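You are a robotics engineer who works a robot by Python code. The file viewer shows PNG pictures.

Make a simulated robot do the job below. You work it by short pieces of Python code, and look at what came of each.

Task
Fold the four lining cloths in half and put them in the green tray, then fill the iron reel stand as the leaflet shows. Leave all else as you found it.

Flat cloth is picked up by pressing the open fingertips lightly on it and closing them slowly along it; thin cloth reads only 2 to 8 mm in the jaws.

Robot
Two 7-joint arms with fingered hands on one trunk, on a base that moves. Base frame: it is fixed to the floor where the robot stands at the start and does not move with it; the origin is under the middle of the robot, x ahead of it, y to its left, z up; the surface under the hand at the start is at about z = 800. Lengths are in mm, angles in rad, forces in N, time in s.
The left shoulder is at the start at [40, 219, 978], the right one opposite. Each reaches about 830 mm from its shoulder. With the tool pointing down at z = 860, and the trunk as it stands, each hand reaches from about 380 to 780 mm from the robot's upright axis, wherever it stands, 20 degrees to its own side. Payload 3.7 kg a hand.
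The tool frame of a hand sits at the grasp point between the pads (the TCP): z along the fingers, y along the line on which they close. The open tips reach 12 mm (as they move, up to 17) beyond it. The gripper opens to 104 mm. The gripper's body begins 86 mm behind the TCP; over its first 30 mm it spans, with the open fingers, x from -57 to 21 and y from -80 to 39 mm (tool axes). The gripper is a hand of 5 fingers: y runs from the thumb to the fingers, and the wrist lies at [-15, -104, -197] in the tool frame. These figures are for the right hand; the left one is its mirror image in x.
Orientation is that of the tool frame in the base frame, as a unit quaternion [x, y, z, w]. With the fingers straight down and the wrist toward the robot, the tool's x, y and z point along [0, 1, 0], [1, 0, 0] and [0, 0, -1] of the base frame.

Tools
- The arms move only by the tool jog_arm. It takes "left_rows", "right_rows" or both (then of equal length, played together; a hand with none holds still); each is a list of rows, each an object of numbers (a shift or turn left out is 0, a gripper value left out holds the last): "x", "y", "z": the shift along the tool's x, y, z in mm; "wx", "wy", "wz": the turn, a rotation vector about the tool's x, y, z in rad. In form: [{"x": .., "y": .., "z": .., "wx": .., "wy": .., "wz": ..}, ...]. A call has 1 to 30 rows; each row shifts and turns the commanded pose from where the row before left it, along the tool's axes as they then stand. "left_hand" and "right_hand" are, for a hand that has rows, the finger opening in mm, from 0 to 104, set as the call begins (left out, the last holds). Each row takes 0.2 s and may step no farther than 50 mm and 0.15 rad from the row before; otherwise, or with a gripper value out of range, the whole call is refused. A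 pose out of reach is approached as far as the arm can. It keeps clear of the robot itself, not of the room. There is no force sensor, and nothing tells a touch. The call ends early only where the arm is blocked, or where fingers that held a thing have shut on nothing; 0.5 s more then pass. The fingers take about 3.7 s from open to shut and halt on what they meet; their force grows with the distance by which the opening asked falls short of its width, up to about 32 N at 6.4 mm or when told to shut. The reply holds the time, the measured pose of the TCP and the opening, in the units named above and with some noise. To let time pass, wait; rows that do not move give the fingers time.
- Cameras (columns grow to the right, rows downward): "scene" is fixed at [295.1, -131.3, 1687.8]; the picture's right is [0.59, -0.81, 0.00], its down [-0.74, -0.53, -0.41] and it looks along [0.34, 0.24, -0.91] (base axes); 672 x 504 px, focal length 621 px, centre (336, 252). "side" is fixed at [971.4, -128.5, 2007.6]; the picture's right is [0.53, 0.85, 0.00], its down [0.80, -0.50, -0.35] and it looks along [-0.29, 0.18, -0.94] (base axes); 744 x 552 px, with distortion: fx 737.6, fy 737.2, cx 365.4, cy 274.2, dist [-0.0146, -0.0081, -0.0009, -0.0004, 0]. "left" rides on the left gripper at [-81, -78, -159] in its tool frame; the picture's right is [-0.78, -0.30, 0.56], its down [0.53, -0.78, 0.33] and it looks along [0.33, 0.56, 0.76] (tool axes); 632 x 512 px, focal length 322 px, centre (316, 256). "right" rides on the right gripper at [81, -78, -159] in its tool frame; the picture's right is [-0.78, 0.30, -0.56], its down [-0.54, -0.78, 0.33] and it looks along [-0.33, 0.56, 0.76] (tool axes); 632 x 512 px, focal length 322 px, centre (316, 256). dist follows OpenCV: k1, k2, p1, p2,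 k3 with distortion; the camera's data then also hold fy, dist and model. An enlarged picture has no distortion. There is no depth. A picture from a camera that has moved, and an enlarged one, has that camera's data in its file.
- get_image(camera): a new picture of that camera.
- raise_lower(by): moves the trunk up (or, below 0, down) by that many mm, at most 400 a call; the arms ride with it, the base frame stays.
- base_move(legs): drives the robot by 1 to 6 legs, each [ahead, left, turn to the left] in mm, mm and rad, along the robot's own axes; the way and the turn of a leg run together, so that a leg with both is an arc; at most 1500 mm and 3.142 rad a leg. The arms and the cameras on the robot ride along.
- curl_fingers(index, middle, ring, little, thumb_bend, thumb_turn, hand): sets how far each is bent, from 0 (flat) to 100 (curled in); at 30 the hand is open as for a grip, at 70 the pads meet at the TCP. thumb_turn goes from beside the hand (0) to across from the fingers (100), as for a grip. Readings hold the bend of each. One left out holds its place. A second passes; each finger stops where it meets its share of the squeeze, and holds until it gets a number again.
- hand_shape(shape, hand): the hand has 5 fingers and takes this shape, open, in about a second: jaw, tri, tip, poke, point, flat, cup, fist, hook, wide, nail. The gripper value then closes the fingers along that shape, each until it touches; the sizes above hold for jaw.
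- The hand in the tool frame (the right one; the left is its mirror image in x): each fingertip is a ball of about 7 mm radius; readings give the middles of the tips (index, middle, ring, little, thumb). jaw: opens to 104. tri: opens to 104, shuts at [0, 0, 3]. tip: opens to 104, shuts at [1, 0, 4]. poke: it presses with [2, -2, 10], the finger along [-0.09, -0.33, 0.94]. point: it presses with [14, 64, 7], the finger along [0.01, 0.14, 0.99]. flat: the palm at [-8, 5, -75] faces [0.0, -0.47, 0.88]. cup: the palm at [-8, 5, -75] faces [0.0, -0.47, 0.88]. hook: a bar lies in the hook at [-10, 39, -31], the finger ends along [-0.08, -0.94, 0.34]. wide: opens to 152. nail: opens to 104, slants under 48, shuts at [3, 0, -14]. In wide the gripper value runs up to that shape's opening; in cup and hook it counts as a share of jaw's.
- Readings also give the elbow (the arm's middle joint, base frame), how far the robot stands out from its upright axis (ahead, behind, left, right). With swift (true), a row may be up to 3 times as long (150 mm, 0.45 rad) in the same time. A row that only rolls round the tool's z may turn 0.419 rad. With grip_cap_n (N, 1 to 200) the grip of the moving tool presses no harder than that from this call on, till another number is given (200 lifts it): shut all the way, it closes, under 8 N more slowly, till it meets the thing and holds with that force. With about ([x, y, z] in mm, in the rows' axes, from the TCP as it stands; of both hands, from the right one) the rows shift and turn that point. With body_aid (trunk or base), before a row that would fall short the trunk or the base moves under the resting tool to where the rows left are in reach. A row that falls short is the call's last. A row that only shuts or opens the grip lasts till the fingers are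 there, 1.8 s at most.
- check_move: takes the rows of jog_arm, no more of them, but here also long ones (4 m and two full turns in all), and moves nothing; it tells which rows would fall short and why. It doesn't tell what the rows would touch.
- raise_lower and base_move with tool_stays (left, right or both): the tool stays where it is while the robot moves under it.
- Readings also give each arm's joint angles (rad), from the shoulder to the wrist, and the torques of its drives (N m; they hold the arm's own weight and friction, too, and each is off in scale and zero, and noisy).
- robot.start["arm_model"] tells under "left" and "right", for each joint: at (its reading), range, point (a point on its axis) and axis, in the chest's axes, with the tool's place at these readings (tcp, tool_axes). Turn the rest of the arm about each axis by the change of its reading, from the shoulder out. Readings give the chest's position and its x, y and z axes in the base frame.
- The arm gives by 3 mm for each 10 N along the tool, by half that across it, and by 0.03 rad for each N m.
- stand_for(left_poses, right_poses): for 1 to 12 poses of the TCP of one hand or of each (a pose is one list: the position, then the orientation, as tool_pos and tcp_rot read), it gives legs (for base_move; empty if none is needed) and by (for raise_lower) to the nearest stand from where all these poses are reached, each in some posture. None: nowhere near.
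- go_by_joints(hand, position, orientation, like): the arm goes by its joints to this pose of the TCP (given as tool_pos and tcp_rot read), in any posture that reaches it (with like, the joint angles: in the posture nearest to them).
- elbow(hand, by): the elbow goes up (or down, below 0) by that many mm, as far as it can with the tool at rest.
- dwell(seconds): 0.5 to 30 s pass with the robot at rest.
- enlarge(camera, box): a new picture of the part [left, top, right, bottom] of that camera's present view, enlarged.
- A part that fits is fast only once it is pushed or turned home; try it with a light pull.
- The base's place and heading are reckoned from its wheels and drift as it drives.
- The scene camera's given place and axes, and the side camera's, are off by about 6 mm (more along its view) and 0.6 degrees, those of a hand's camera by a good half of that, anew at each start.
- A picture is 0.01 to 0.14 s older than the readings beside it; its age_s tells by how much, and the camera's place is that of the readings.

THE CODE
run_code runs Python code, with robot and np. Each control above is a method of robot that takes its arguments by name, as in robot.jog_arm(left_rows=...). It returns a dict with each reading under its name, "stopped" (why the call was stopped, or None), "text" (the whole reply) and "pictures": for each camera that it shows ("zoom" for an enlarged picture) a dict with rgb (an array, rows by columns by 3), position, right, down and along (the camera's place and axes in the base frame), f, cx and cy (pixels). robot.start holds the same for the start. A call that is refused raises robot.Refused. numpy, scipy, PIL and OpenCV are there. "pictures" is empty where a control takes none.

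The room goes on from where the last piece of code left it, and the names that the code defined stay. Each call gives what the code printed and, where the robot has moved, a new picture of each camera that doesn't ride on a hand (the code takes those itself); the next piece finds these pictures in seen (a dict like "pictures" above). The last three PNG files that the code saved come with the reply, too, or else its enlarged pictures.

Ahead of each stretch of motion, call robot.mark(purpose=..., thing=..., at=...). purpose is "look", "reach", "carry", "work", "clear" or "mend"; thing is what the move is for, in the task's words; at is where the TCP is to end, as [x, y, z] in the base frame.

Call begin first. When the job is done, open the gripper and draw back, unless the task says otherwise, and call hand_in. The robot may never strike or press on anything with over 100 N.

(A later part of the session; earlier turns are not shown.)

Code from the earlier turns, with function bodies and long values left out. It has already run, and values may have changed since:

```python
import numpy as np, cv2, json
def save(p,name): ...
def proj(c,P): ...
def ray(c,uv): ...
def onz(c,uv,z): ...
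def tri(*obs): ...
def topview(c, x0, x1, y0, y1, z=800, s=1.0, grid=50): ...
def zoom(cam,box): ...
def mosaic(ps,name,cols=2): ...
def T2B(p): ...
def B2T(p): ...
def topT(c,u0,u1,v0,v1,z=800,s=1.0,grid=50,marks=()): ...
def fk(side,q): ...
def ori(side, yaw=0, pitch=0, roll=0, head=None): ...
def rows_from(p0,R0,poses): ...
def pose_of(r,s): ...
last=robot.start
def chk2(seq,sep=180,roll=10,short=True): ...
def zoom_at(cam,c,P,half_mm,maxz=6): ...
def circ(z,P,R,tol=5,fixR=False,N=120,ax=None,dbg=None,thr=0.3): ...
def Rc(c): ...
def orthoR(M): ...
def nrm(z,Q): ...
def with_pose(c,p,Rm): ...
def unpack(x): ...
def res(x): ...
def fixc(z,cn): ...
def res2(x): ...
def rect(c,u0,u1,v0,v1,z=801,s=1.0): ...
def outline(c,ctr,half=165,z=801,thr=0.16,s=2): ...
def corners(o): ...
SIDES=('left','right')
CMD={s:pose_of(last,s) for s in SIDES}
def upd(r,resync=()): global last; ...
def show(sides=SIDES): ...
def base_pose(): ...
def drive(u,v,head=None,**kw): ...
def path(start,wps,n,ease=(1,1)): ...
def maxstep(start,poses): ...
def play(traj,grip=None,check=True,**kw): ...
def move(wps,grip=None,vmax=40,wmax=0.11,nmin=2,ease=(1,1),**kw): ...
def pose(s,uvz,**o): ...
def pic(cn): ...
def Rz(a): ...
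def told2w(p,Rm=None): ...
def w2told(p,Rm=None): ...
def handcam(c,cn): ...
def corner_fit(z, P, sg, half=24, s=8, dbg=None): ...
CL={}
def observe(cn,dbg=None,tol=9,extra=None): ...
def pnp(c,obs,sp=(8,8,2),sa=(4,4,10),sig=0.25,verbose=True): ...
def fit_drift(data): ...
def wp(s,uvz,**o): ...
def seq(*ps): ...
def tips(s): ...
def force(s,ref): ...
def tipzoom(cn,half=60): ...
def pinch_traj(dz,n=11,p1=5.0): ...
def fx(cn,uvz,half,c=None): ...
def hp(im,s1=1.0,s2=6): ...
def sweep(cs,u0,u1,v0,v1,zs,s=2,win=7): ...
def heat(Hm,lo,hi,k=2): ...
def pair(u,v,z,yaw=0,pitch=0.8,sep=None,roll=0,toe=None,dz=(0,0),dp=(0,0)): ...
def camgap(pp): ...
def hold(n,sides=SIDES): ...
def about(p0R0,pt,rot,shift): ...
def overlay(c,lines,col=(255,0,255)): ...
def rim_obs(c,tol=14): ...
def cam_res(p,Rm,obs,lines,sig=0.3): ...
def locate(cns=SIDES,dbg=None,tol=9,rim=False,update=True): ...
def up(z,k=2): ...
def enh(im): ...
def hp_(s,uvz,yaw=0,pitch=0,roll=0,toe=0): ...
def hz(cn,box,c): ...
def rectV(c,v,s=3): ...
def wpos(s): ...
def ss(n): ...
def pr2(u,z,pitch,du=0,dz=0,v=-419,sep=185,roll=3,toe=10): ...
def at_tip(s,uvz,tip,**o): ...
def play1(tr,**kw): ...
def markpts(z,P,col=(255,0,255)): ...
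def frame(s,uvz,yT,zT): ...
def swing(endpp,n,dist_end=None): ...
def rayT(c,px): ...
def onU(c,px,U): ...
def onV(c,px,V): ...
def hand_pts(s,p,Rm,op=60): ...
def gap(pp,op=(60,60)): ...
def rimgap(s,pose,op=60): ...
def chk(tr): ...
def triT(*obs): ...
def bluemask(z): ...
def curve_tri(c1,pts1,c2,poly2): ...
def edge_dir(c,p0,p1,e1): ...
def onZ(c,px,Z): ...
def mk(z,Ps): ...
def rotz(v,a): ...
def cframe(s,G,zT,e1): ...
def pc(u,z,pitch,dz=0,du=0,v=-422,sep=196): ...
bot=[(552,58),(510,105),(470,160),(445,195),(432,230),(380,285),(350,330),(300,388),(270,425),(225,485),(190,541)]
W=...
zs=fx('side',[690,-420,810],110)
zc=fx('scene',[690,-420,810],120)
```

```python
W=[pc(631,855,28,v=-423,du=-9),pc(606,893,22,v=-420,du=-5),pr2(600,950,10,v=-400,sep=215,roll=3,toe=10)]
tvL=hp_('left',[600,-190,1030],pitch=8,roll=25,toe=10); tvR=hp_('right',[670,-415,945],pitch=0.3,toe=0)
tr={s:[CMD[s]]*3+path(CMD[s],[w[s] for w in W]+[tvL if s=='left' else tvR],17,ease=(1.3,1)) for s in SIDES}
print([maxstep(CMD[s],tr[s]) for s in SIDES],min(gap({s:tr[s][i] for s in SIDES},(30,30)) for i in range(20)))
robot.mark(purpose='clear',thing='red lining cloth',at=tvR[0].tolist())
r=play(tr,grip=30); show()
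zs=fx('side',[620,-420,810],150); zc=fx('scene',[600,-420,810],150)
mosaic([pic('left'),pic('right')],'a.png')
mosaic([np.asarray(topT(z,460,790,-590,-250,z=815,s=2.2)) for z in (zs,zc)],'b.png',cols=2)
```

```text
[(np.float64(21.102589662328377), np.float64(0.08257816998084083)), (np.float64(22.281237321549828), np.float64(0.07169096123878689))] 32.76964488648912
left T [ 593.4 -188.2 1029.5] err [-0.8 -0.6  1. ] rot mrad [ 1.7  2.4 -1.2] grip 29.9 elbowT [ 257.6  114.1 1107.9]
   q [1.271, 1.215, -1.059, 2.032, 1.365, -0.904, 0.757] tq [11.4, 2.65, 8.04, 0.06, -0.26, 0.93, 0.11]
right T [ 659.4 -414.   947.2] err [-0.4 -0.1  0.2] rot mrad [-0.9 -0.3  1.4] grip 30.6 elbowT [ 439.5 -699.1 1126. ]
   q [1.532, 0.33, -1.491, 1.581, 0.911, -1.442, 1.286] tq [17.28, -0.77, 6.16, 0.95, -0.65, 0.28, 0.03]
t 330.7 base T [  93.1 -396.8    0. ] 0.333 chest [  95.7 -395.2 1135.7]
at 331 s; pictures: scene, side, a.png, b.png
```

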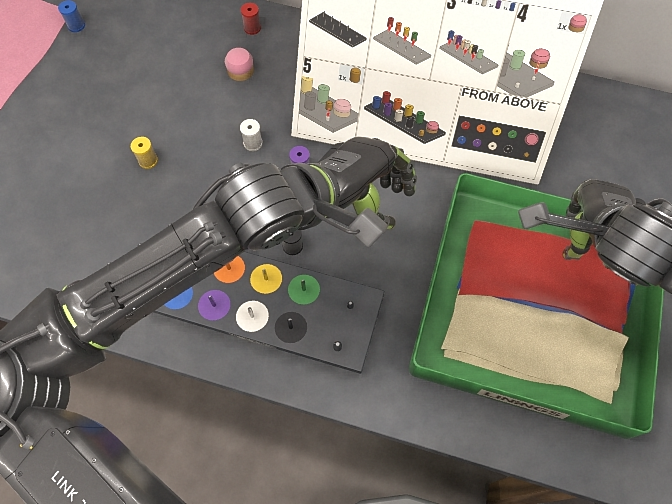

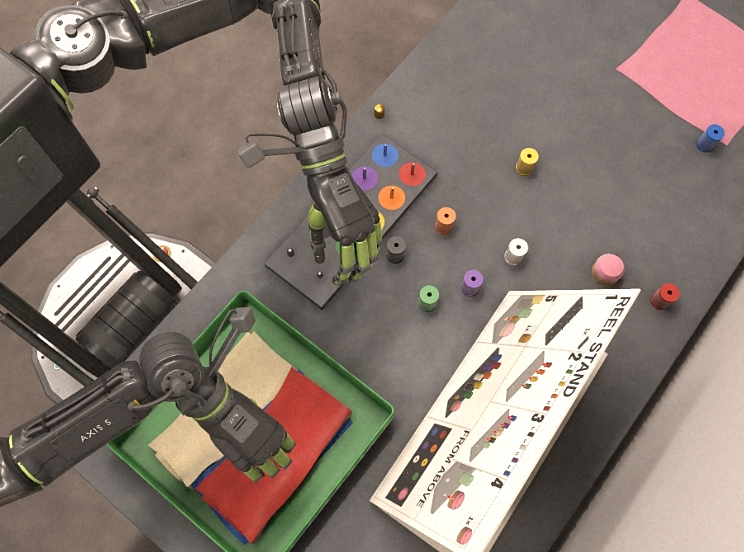

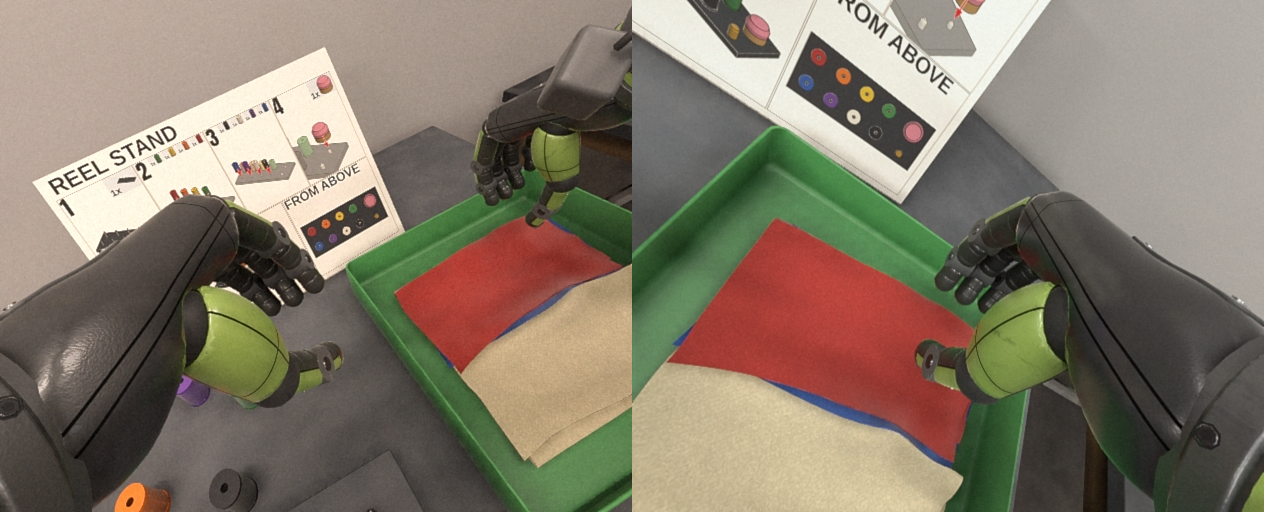

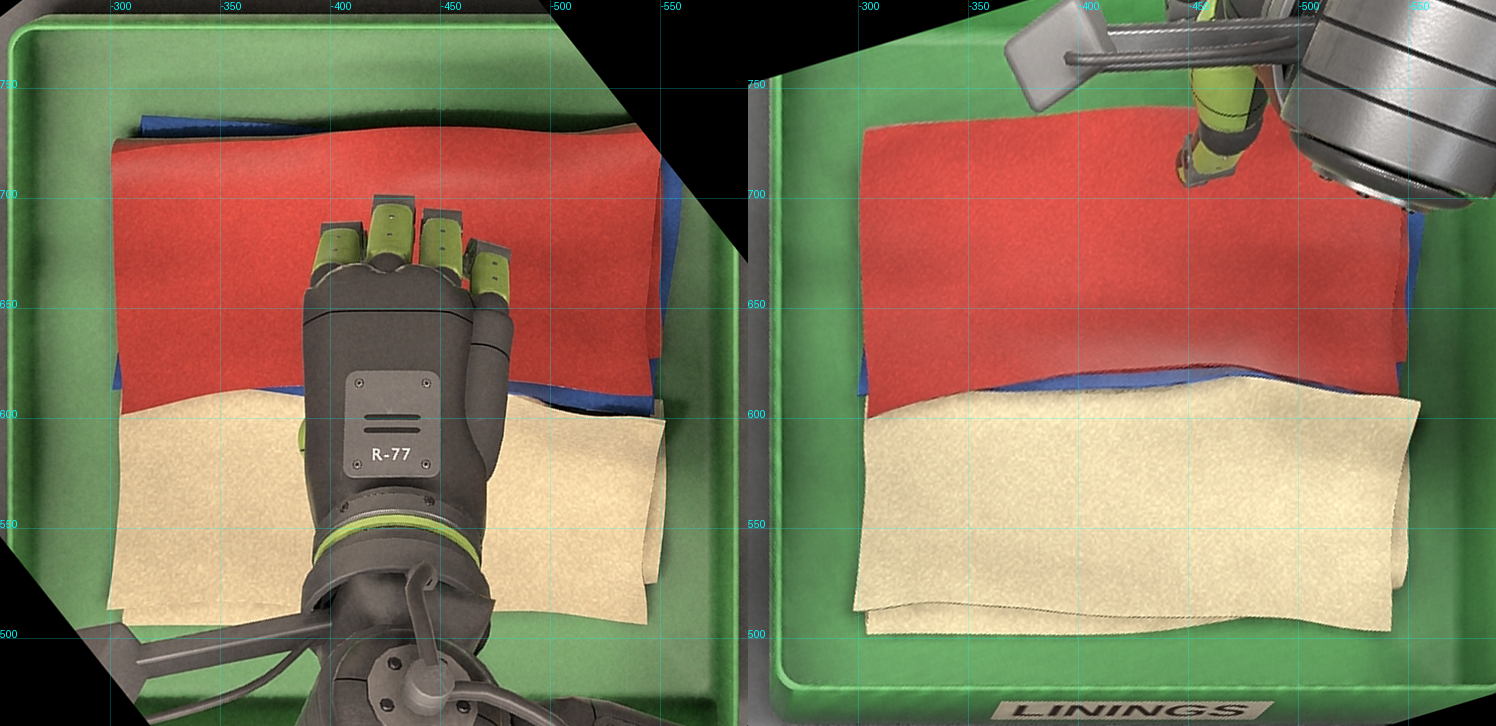

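```python
robot.mark(purpose='reach',thing='pink lining cloth',at=T2B([750,560,945]).tolist())
r=drive(160,555); show()
HC=locate(tol=22); HC=locate(tol=7)
mosaic([HC['left'],HC['right']],'a.png')
for s in SIDES: print(s,wpos(s))
a=topT(HC['right'],660,900,460,700,z=801,s=2.5,grid=25); b=topT(fx('side',[780,580,800],110),660,900,460,700,z=801,s=2.5,grid=25)
mosaic([np.asarray(a),np.asarray(b)],'b.png')
```

```text
left T [ 659.6  747.7 1029.6] err [0. 0. 0.] rot mrad [0. 0. 0.] grip 29.9 elbowT [ 325.7 1051.8 1108. ]
   q [1.271, 1.215, -1.059, 2.032, 1.365, -0.902, 0.756] tq [10.84, 3.07, 7.88, 0.14, -0.26, 0.96, 0.17]
right T [723.5 521.7 947.3] err [0. 0. 0.] rot mrad [0. 0. 0.] grip 30.6 elbowT [ 502.7  237.2 1126. ]
   q [1.532, 0.328, -1.491, 1.581, 0.911, -1.443, 1.288] tq [18.42, -0.93, 6.41, 1.38, -0.69, 0.24, 0.12]
t 336.6 base T [156.5 540.8   0. ] 0.335 chest [ 160.5  544.1 1135.9]
drift T [ 8.5 -3.4  0. ] mrad 21.3
  left rest [0.1 1.1 0.4] [ 1.3 -2.9  0.1] ['r_blue', 'pinkNR'] rim 0 rms 0.07
  right rest [-0.  -1.   0.5] [-0.1  1.3  0.5] ['r_yellow', 'r_blue', 'pinkNR', 'pinkFL'] rim 0 rms 0.23
drift T [ 8.5 -3.2  0. ] mrad 21.0
  left rest [0.2 1.  0.3] [ 1.6 -2.9 -0.2] ['r_blue', 'pinkNR'] rim 0 rms 0.07
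  right rest [-0.2 -1.   0.5] [-0.   1.5  0.8] ['r_yellow', 'r_blue', 'pinkNR', 'pinkFL'] rim 0 rms 0.25
left [ 652.3  758.2 1031.1]
right [720.9 533.6 945.3]
at 337 s; pictures: scene, side, a.png, b.png
```

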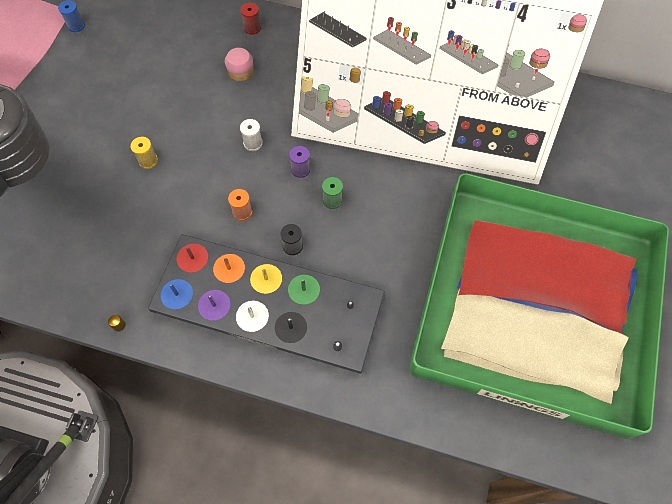

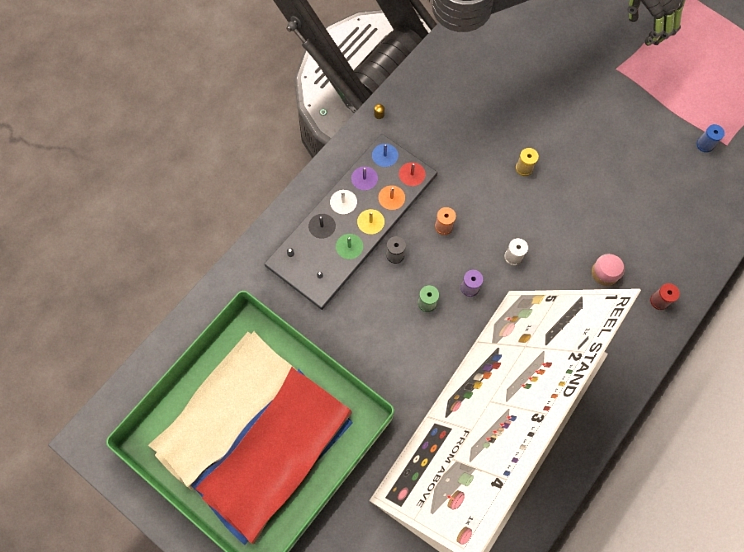

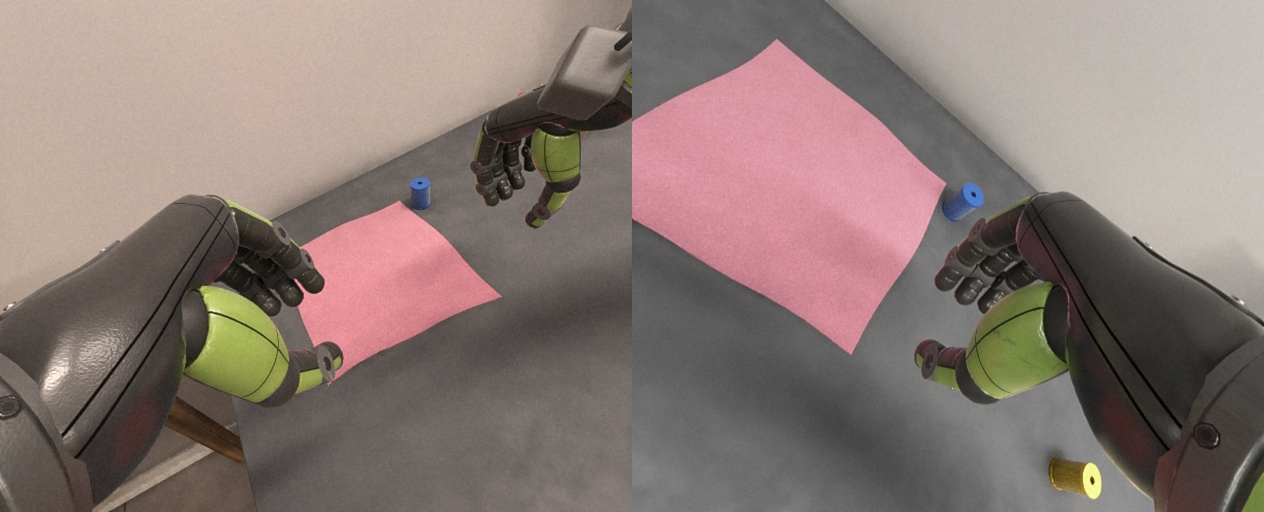

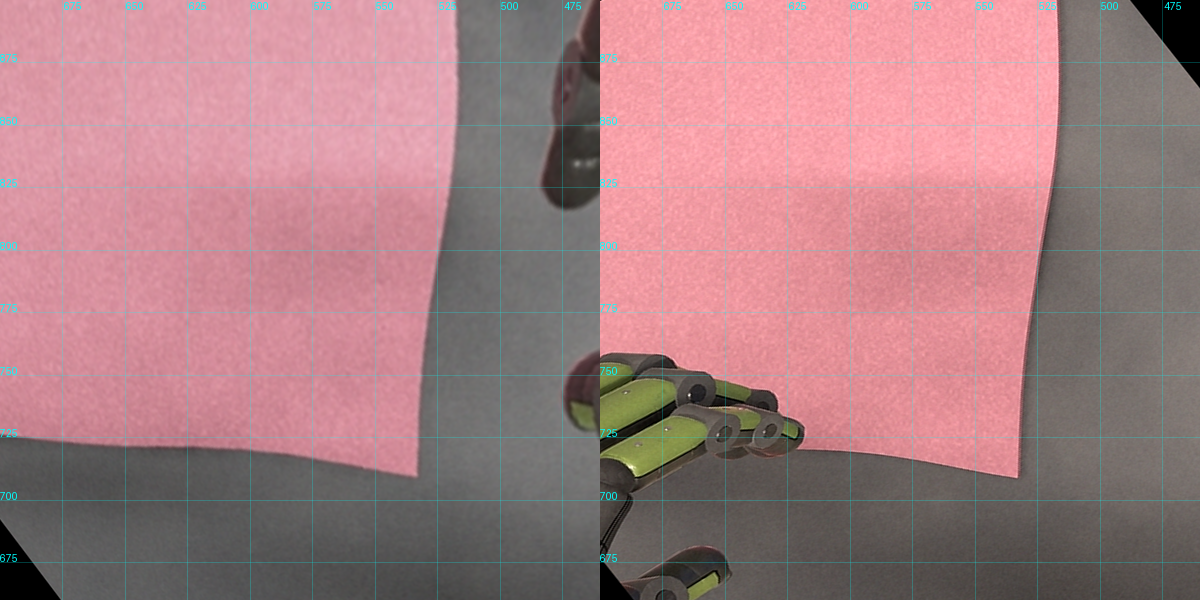

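```python
og=dict(yaw=-2,pitch=0.3,toe=0)
h=hp_('right',[770,598,840],**og); d=hp_('right',[770,598,809.3],**og)
robot.mark(purpose='reach',thing='pink lining cloth',at=d[0].tolist())
ref=last
eL=hp_('left',[655,790,1060],pitch=8,roll=35,toe=10)
tr={'right':path(CMD['right'],[hp_('right',[760,588,890],**og),h,hp_('right',[770,598,815],**og),d],13,ease=(0.8,2.0))}
print(min(gap({'left':CMD['left'],'right':p},(30,62)) for p in tr['right']))
r=play1(tr,right_hand=62.,grip_cap_n=200)
show(['right']); print(force('right',ref),last['right_fingertips'],last['right_bend']); print(tips('right'))
mosaic([pic('right'),tipzoom('right',70)],'a.png')
```

```text
34.9890253351749
right T [774.3 585.4 815.5] err [0.4 0.3 4.2] rot mrad [ 3.1 -2.5  4.8] grip 61.6 elbowT [ 504.6  333.1 1060.2]
   q [1.33, 0.026, -1.6, 1.061, 0.747, -1.164, 1.278] tq [14.53, -1.99, 3.18, 1.22, -0.13, -0.03, -0.07]
t 339.6 base T [156.5 540.8   0. ] 0.335 chest [ 159.7  544.2 1136. ]
[-0.3 -1.7  8. ] [[6.3, 38.0, 4.0], [-11.4, 37.8, 4.2], [-27.0, 38.1, 1.2], [-42.8, 39.8, -11.7], [0.0, -40.2, 3.2]] [46.0, 46.0, 46.0, 47.0, 46.0, 99.0]
[[808.6 603.5 809.8]
 [807.8 585.8 809.6]
 [807.7 570.2 812.5]
 [808.8 554.3 825.4]
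 [730.2 599.6 810. ]]
at 340 s; pictures: scene, side, a.png
```

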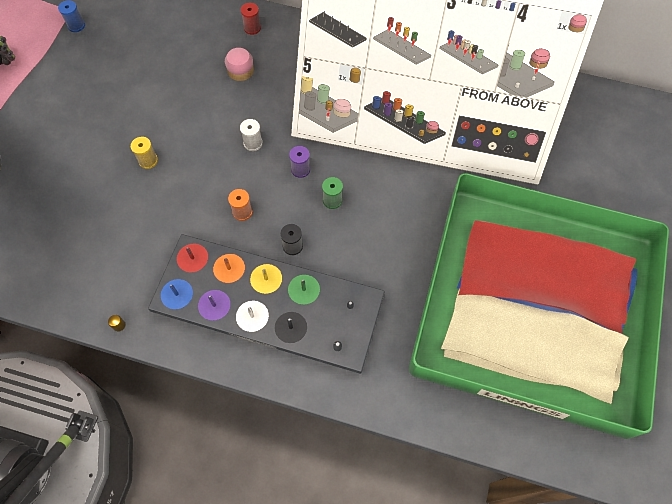

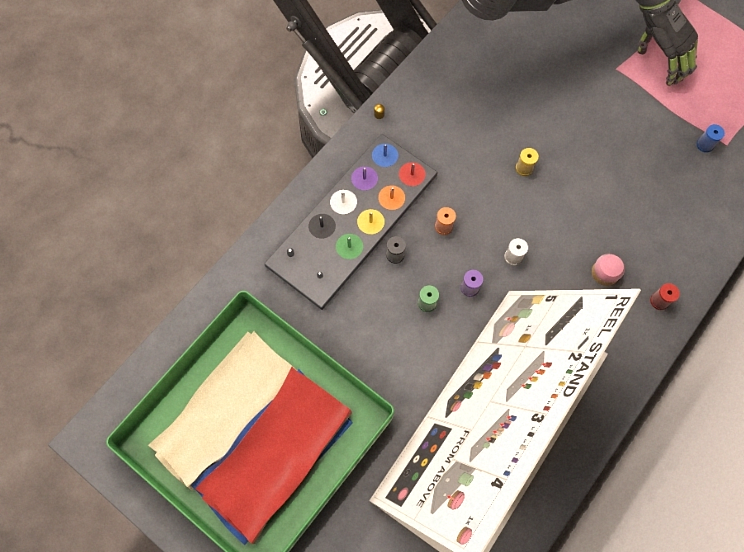

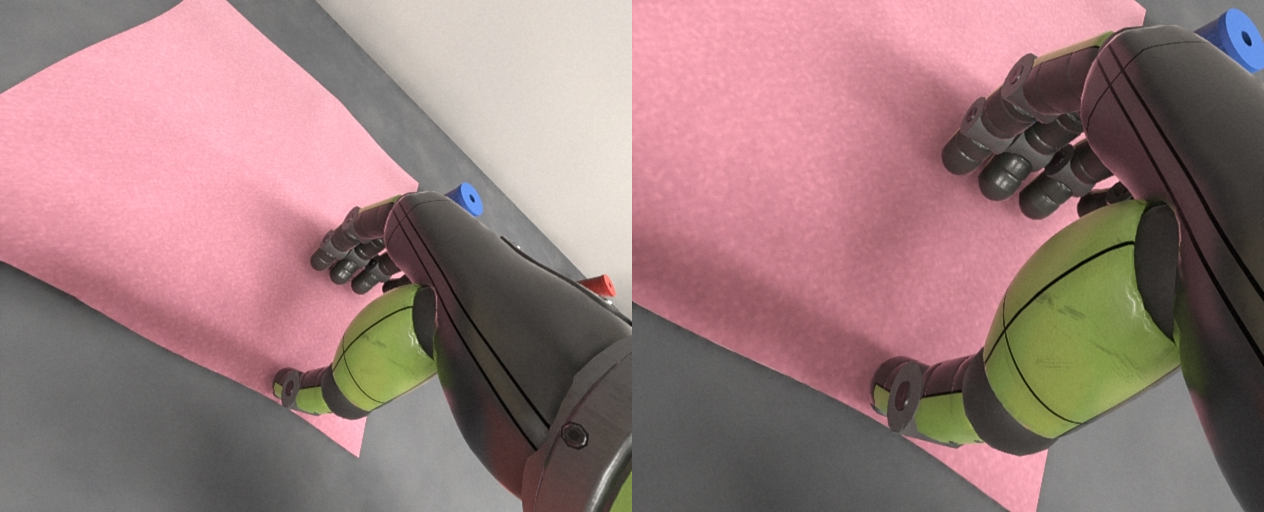

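```python
d2=hp_('right',[770,598,809.9],yaw=-2,pitch=-0.1,toe=0)
robot.mark(purpose='work',thing='pinch the pink lining cloth',at=d2[0].tolist())
r=play({'right':[d2]*12},grip=0)
show(['right']); print(force('right',ref),last['right_fingertips'],last['right_bend'])
mosaic([pic('right'),tipzoom('right',55),pic('left'),fx('side',[830,570,810],110)],'a.png')
```

```text
STOPPED: stopped in row 12 (right hand): the arm was blocked; the commanded pose is now the measured one
t: 342.5
left_tool_pos: [372.4, 924.9, 1029.7]
left_tcp_rot: [0.651, 0.725, -0.053, 0.22]
left_grip_width: 29.9
left_shape: jaw
left_bend: [59.0, 59.0, 58.0, 59.0, 59.0, 100.0]
left_fingertips: [[-5.5, 21.7, 4.5], [10.7, 21.8, 4.1], [26.5, 23.3, 0.3], [43.1, 24.8, -12.6], [0.3, -22.1, 3.2]]
left_joint angles: [1.271, 1.213, -1.061, 2.032, 1.363, -0.904, 0.759]
left_joint torques: [11.92, 2.17, 8.25, 0.32, -0.26, 0.88, 0.12]
left_elbow: [-42.9, 1100.1, 1107.9]
right_tool_pos: [536.5, 810.2, 815.9]
right_tcp_rot: [0.598, 0.801, 0.002, 0.0]
right_grip_width: 4.8
right_shape: jaw
right_bend: [69.0, 68.0, 70.0, 70.0, 72.0, 100.0]
right_fingertips: [[7.3, 7.6, 4.5], [-11.3, 10.5, 2.8], [-26.8, 6.0, 0.3], [-42.4, 8.2, -12.0], [-1.3, 7.0, -3.8]]
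right_joint angles: [1.332, 0.023, -1.597, 1.054, 0.752, -1.168, 1.271]
right_joint torques: [17.17, -0.51, 3.86, 1.37, -0.58, -0.29, -0.02]
right_elbow: [365.2, 482.9, 1060.8]
right joints allow a turn about the tool's z of: [0.698, -1.396]
trunk travel left (down, up): [-374.0, 98.0]
robot x, y, heading: [-32.4, 562.1, 0.336]
stands out: [670.0, 360.0, 580.0, 280.0]
chest position: [-30.2, 566.9, 1135.8]
chest axes: [[0.9451, 0.3268, -0.0019], [-0.3268, 0.9451, -0.0022], [0.0011, 0.0027, 1.0]]
stopped in row 12 (right hand): the arm was blocked; the commanded pose is now the measured one
right T [775.5 585.5 815.9] err [0. 0. 0.] rot mrad [0. 0. 0.] grip 4.8 elbowT [ 505.1  333.8 1060.8]
   q [1.332, 0.023, -1.597, 1.054, 0.752, -1.168, 1.271] tq [17.17, -0.51, 3.86, 1.37, -0.58, -0.29, -0.02]
t 342.5 base T [156.5 540.8   0. ] 0.336 chest [ 160.2  544.6 1135.8]
[1.9 1.7 2.2] [[7.3, 7.6, 4.5], [-11.3, 10.5, 2.8], [-26.8, 6.0, 0.3], [-42.4, 8.2, -12.0], [-1.3, 7.0, -3.8]] [69.0, 68.0, 70.0, 70.0, 72.0, 100.0]
at 343 s; pictures: scene, side, a.png
```

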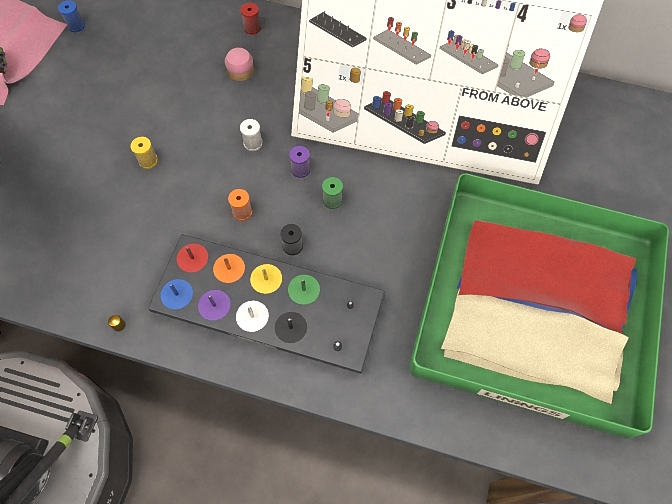

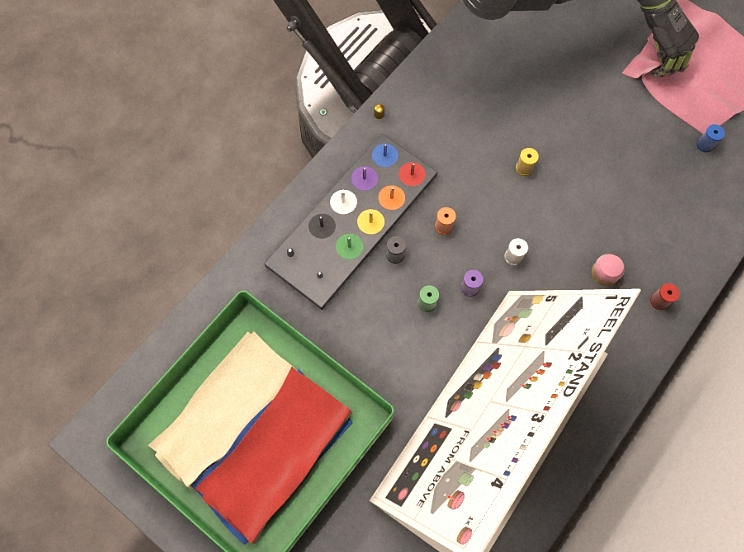

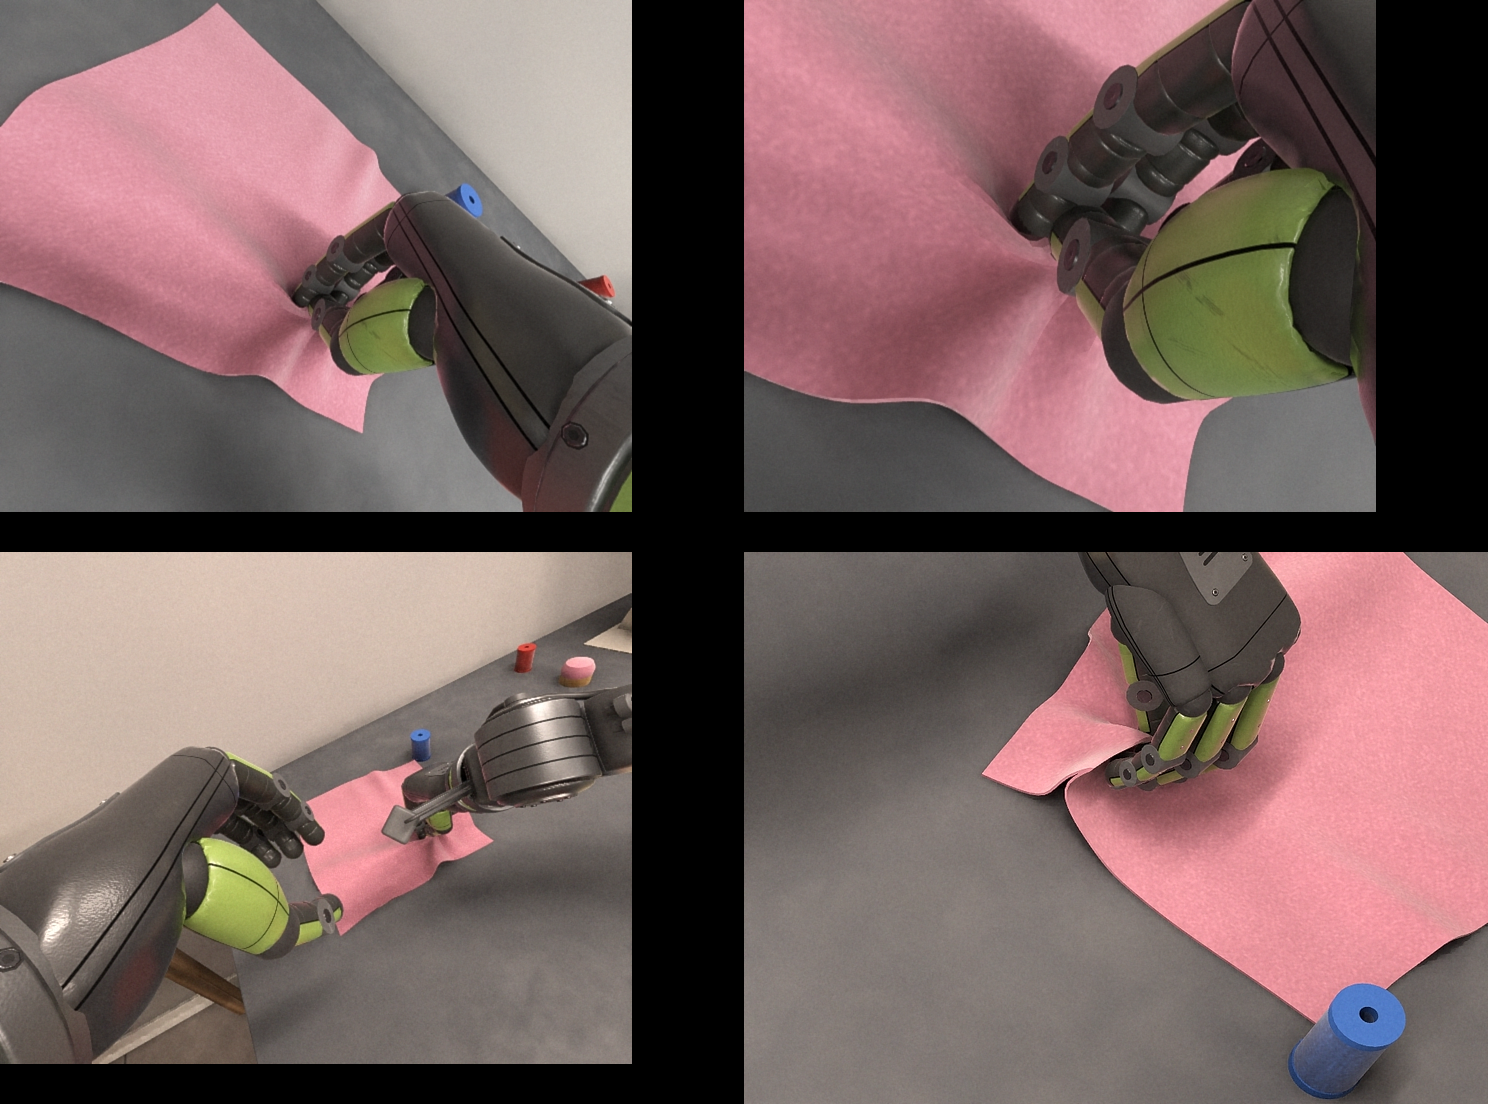

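```python
for k in list(CL):
    if k[0]=='pink': del CL[k]
robot.mark(purpose='carry',thing='pink lining cloth',at=(CMD['right'][0]+[0,0,60]).tolist())
p0,R0=CMD['right']
r=play({'right':[(p0+[0,0,z]+T2B([-0.1*z,0.2*z,0]),R0) for z in (1.5,4,8,15,26,38,48,53)]},grip=0)
show(['right']); print(last['right_fingertips'],last['right_bend'])
mosaic([pic('right'),tipzoom('right',55),pic('left'),fx('side',[830,570,810],110)],'a.png')
```

```text
right T [770.9 594.3 868.7] err [ 0.7 -1.8 -0.2] rot mrad [-3.9  2.2 -1.6] grip 1.2 elbowT [ 510.1  333.3 1084.7]
   q [1.405, 0.023, -1.538, 1.119, 0.796, -1.278, 1.25] tq [19.06, -2.04, 5.07, 1.39, -0.59, 0.33, 0.14]
t 344.8 base T [156.5 540.8   0. ] 0.335 chest [ 160.7  544.1 1135.7]
[[6.5, 4.4, 3.7], [-11.6, 12.1, 4.5], [-28.0, 2.9, 0.0], [-42.7, 3.8, -11.6], [-2.3, 8.2, -2.0]] [71.0, 66.0, 71.0, 71.0, 77.0, 100.0]
at 346 s; pictures: scene, side, a.png
```

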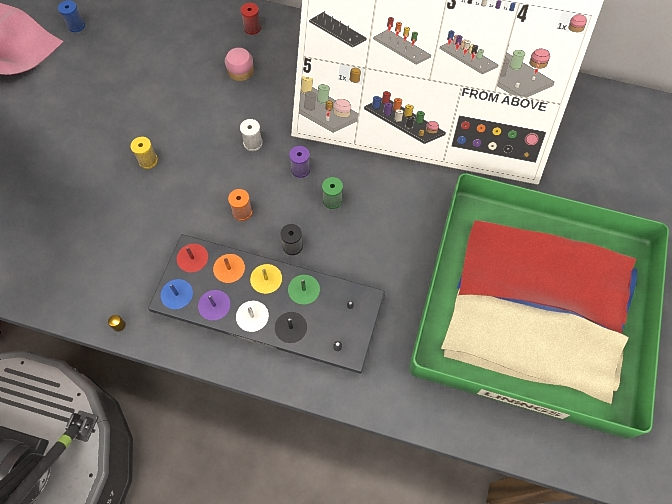

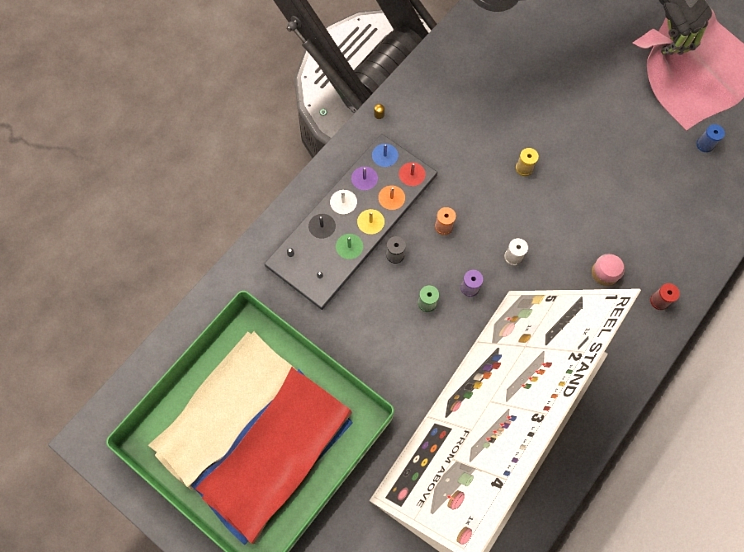

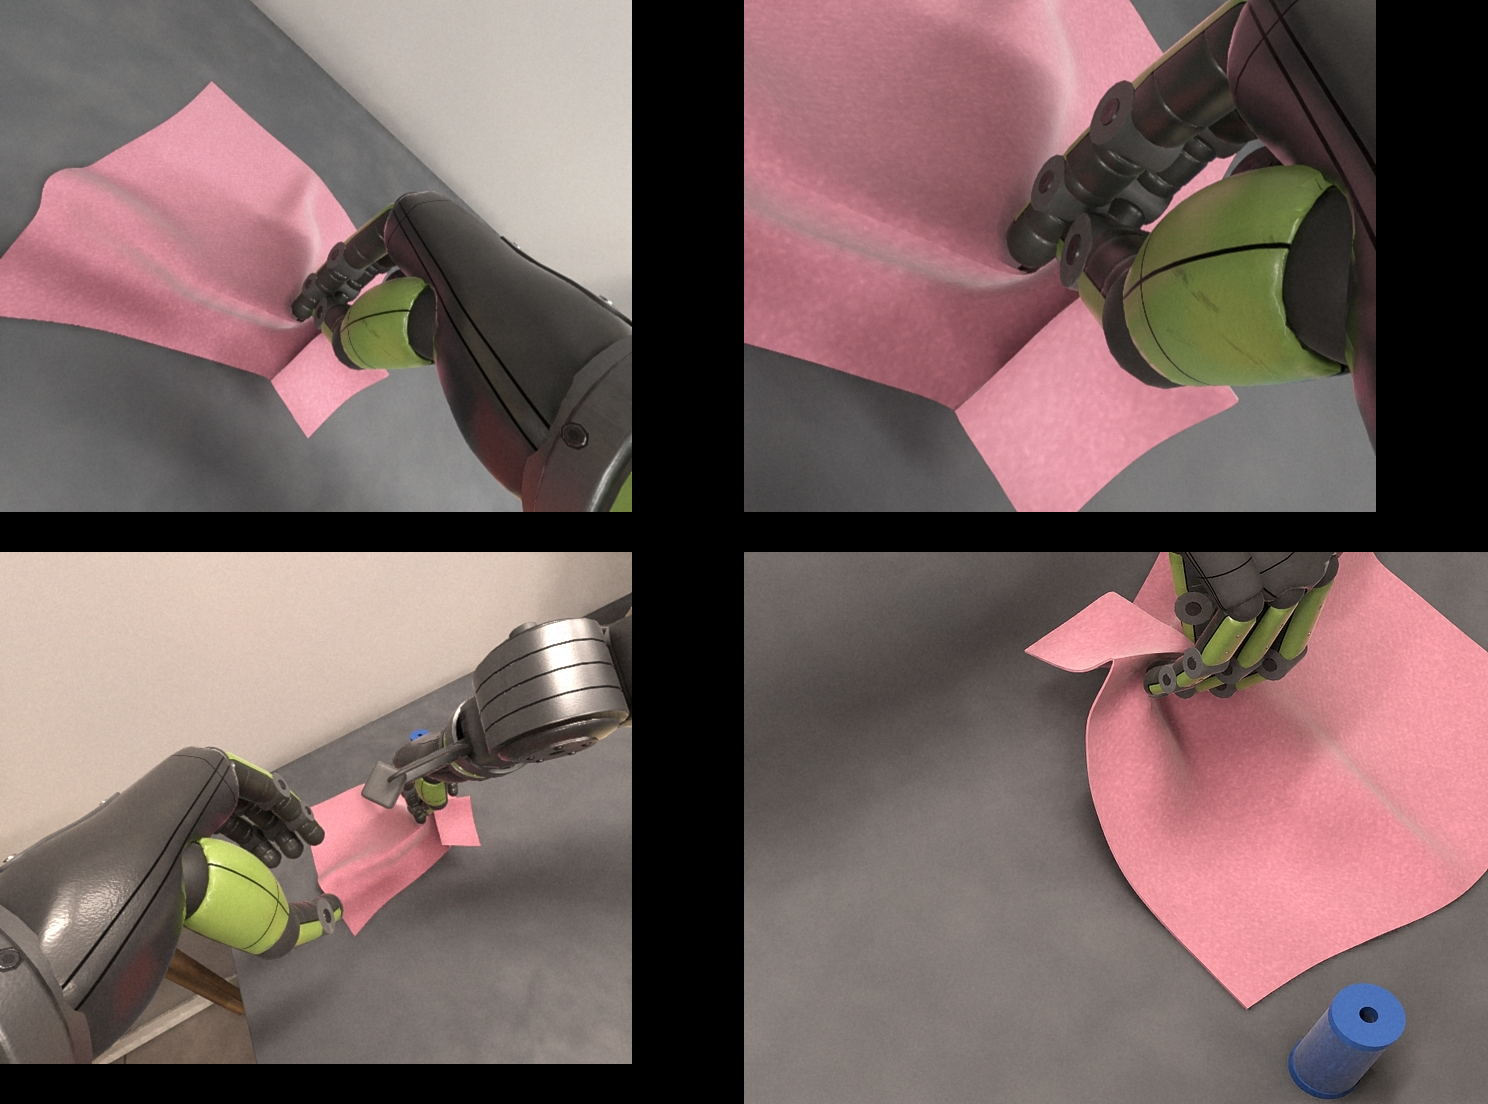

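```python
er=hp_('right',[655,505,1330],yaw=50,pitch=30,roll=-5,toe=8)
wr=[hp_('right',[760,605,960],yaw=4,pitch=4),hp_('right',[720,570,1120],yaw=22,pitch=15,roll=-2),er]
zT,yT=cframe('left',None,[-0.25,-0.95,0.1],[0,0,1]); pl=frame('left',[705,680,1130],yT,zT)
tr={'right':path(CMD['right'],wr,26,ease=(0.8,1)),'left':[CMD['left']]*8+path(CMD['left'],[hp_('left',[685,760,1090],pitch=5,roll=60,toe=15),pl],18)}
print([maxstep(CMD[s],tr[s]) for s in SIDES],min(gap({s:tr[s][i] for s in SIDES},(36,0)) for i in range(26)))
robot.mark(purpose='carry',thing='pink lining cloth',at=er[0].tolist())
r=play1(tr,left_hand=36.); show()
mosaic([pic('left'),pic('right')],'a.png')
```

```text
[(np.float64(14.209336449775618), np.float64(0.09672060441212754)), (np.float64(23.81524011554885), np.float64(0.06766487655424017))] 21.7052317221761
left T [ 711.6  667.4 1128.1] err [ 0.9 -0.9 -0.4] rot mrad [0.4 0.1 2.1] grip 35.0 elbowT [ 396.2  979.1 1015.1]
   q [0.942, 0.801, -0.698, 1.47, 2.468, -0.805, 0.412] tq [14.55, 3.62, 7.33, 2.59, 0.69, 0.36, -0.02]
right T [ 657.7  494.4 1331.6] err [ 0.7 -0.1 -0.4] rot mrad [-3.9 -2.5  0.6] grip 0.5 elbowT [ 453.   165.7 1240.1]
   q [1.906, 0.562, -0.925, 1.531, 1.597, -1.251, 0.091] tq [15.52, -1.43, 4.79, 0.06, -0.14, 1.08, 0.07]
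t 351.3 base T [156.5 540.8   0. ] 0.335 chest [ 160.8  542.9 1137. ]
at 353 s; pictures: scene, side, a.png
```

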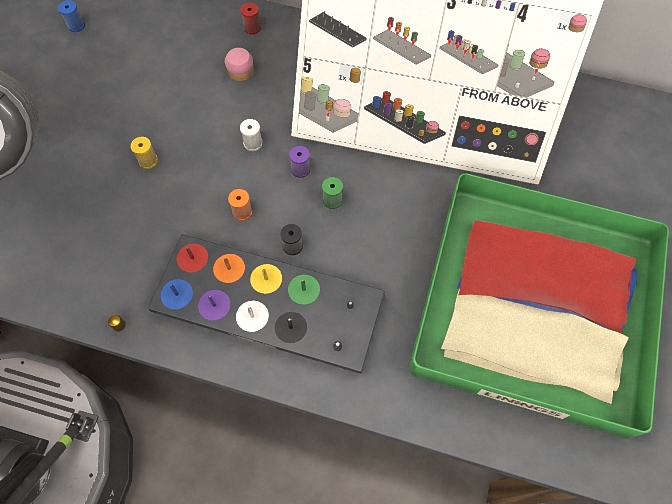

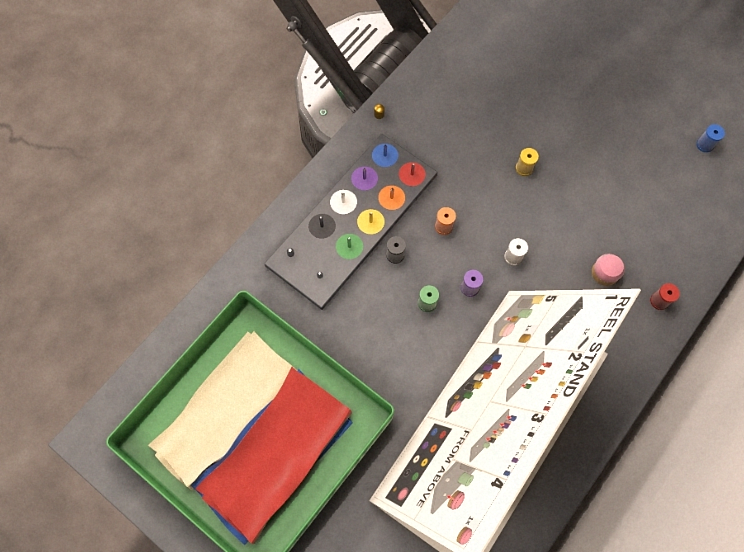

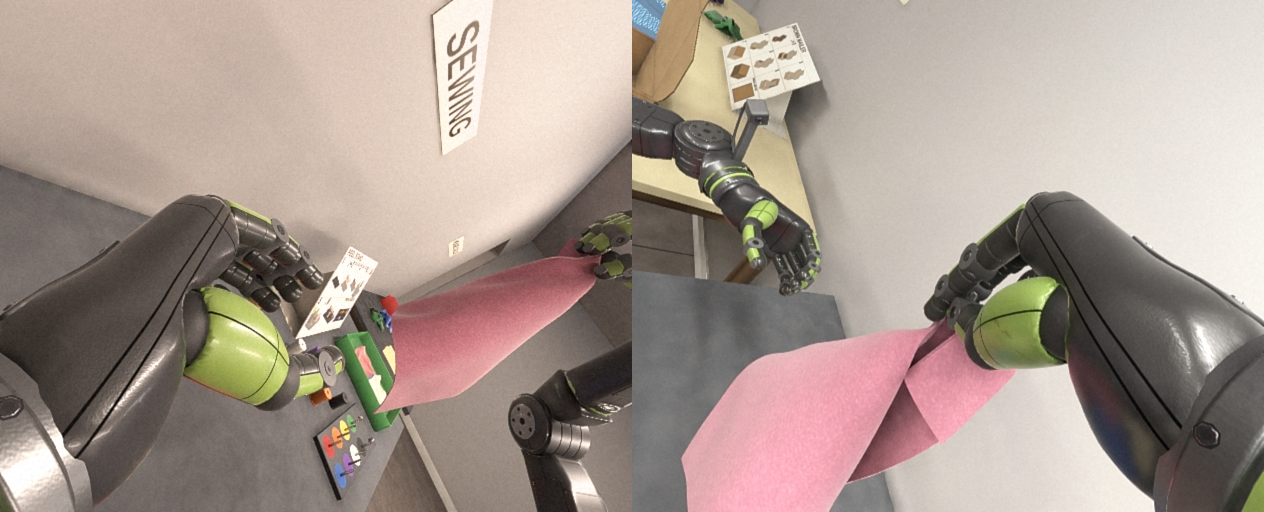

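```python
robot.mark(purpose='carry',thing='pink lining cloth',at=T2B([595,-440,1330]).tolist())
r=drive(88,-418); show()
HC=locate(rim=True,tol=20); HC=locate(rim=True,tol=7)
T=tips('left'); z0=fx('scene',T[4],30); z1=fx('side',T[4],30)
pr=wpos('right'); print(pr,wpos('left'))
ctr=pr+[0,10,-190]; zs=fx('side',ctr,80); zc=fx('scene',ctr+[0,0,-40],100)
mosaic([HC['left'],HC['right'],zs,zc],'a.png'); mosaic([mk(z0,T),mk(z1,T)],'b.png')
```

```text
left T [ 643.2 -251.1 1128.6] err [0. 0. 0.] rot mrad [0. 0. 0.] grip 35.0 elbowT [ 325.2   56.  1014.8]
   q [0.942, 0.803, -0.698, 1.473, 2.468, -0.805, 0.414] tq [15.48, 4.65, 7.35, 2.93, 0.8, 0.39, 0.03]
right T [ 591.8 -425.1 1331.3] err [0. 0. 0.] rot mrad [0. 0. 0.] grip 0.5 elbowT [ 390.2 -757.  1240.1]
   q [1.906, 0.562, -0.927, 1.531, 1.597, -1.255, 0.093] tq [14.95, -2.85, 4.85, -0.13, -0.12, 1.09, 0.09]
t 358.6 base T [  91.2 -384.     0. ] 0.348 chest [  94.3 -381.8 1136.7]
drift T [ 9.  -9.4  0. ] mrad 25.8
  left rest [ 0.   0.1 -0.1] [ 0.5 -0.  -0. ] [] rim [0 0 0 1] rms None
  right rest [ 0.  -0.1 -0.4] [-1.8  0.1  0.2] ['r_green', 'r_purple', 'r_black'] rim [ 0  0 11  0] rms 0.04
drift T [ 8.5 -9.7  0. ] mrad 26.1
  left rest [-0.1  0.1 -0.3] [ 1.   0.2 -0.2] [] rim [0 1 0 4] rms None
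  right rest [ 0.1 -0.1 -0.4] [-1.6 -0.2 -0.1] ['r_green', 'r_black'] rim [ 0  0 11  0] rms 0.05
[ 611.2 -419.1 1329.3] [ 658.1 -243.8 1130.1]
at 364 s; pictures: scene, side, a.png, b.png
```

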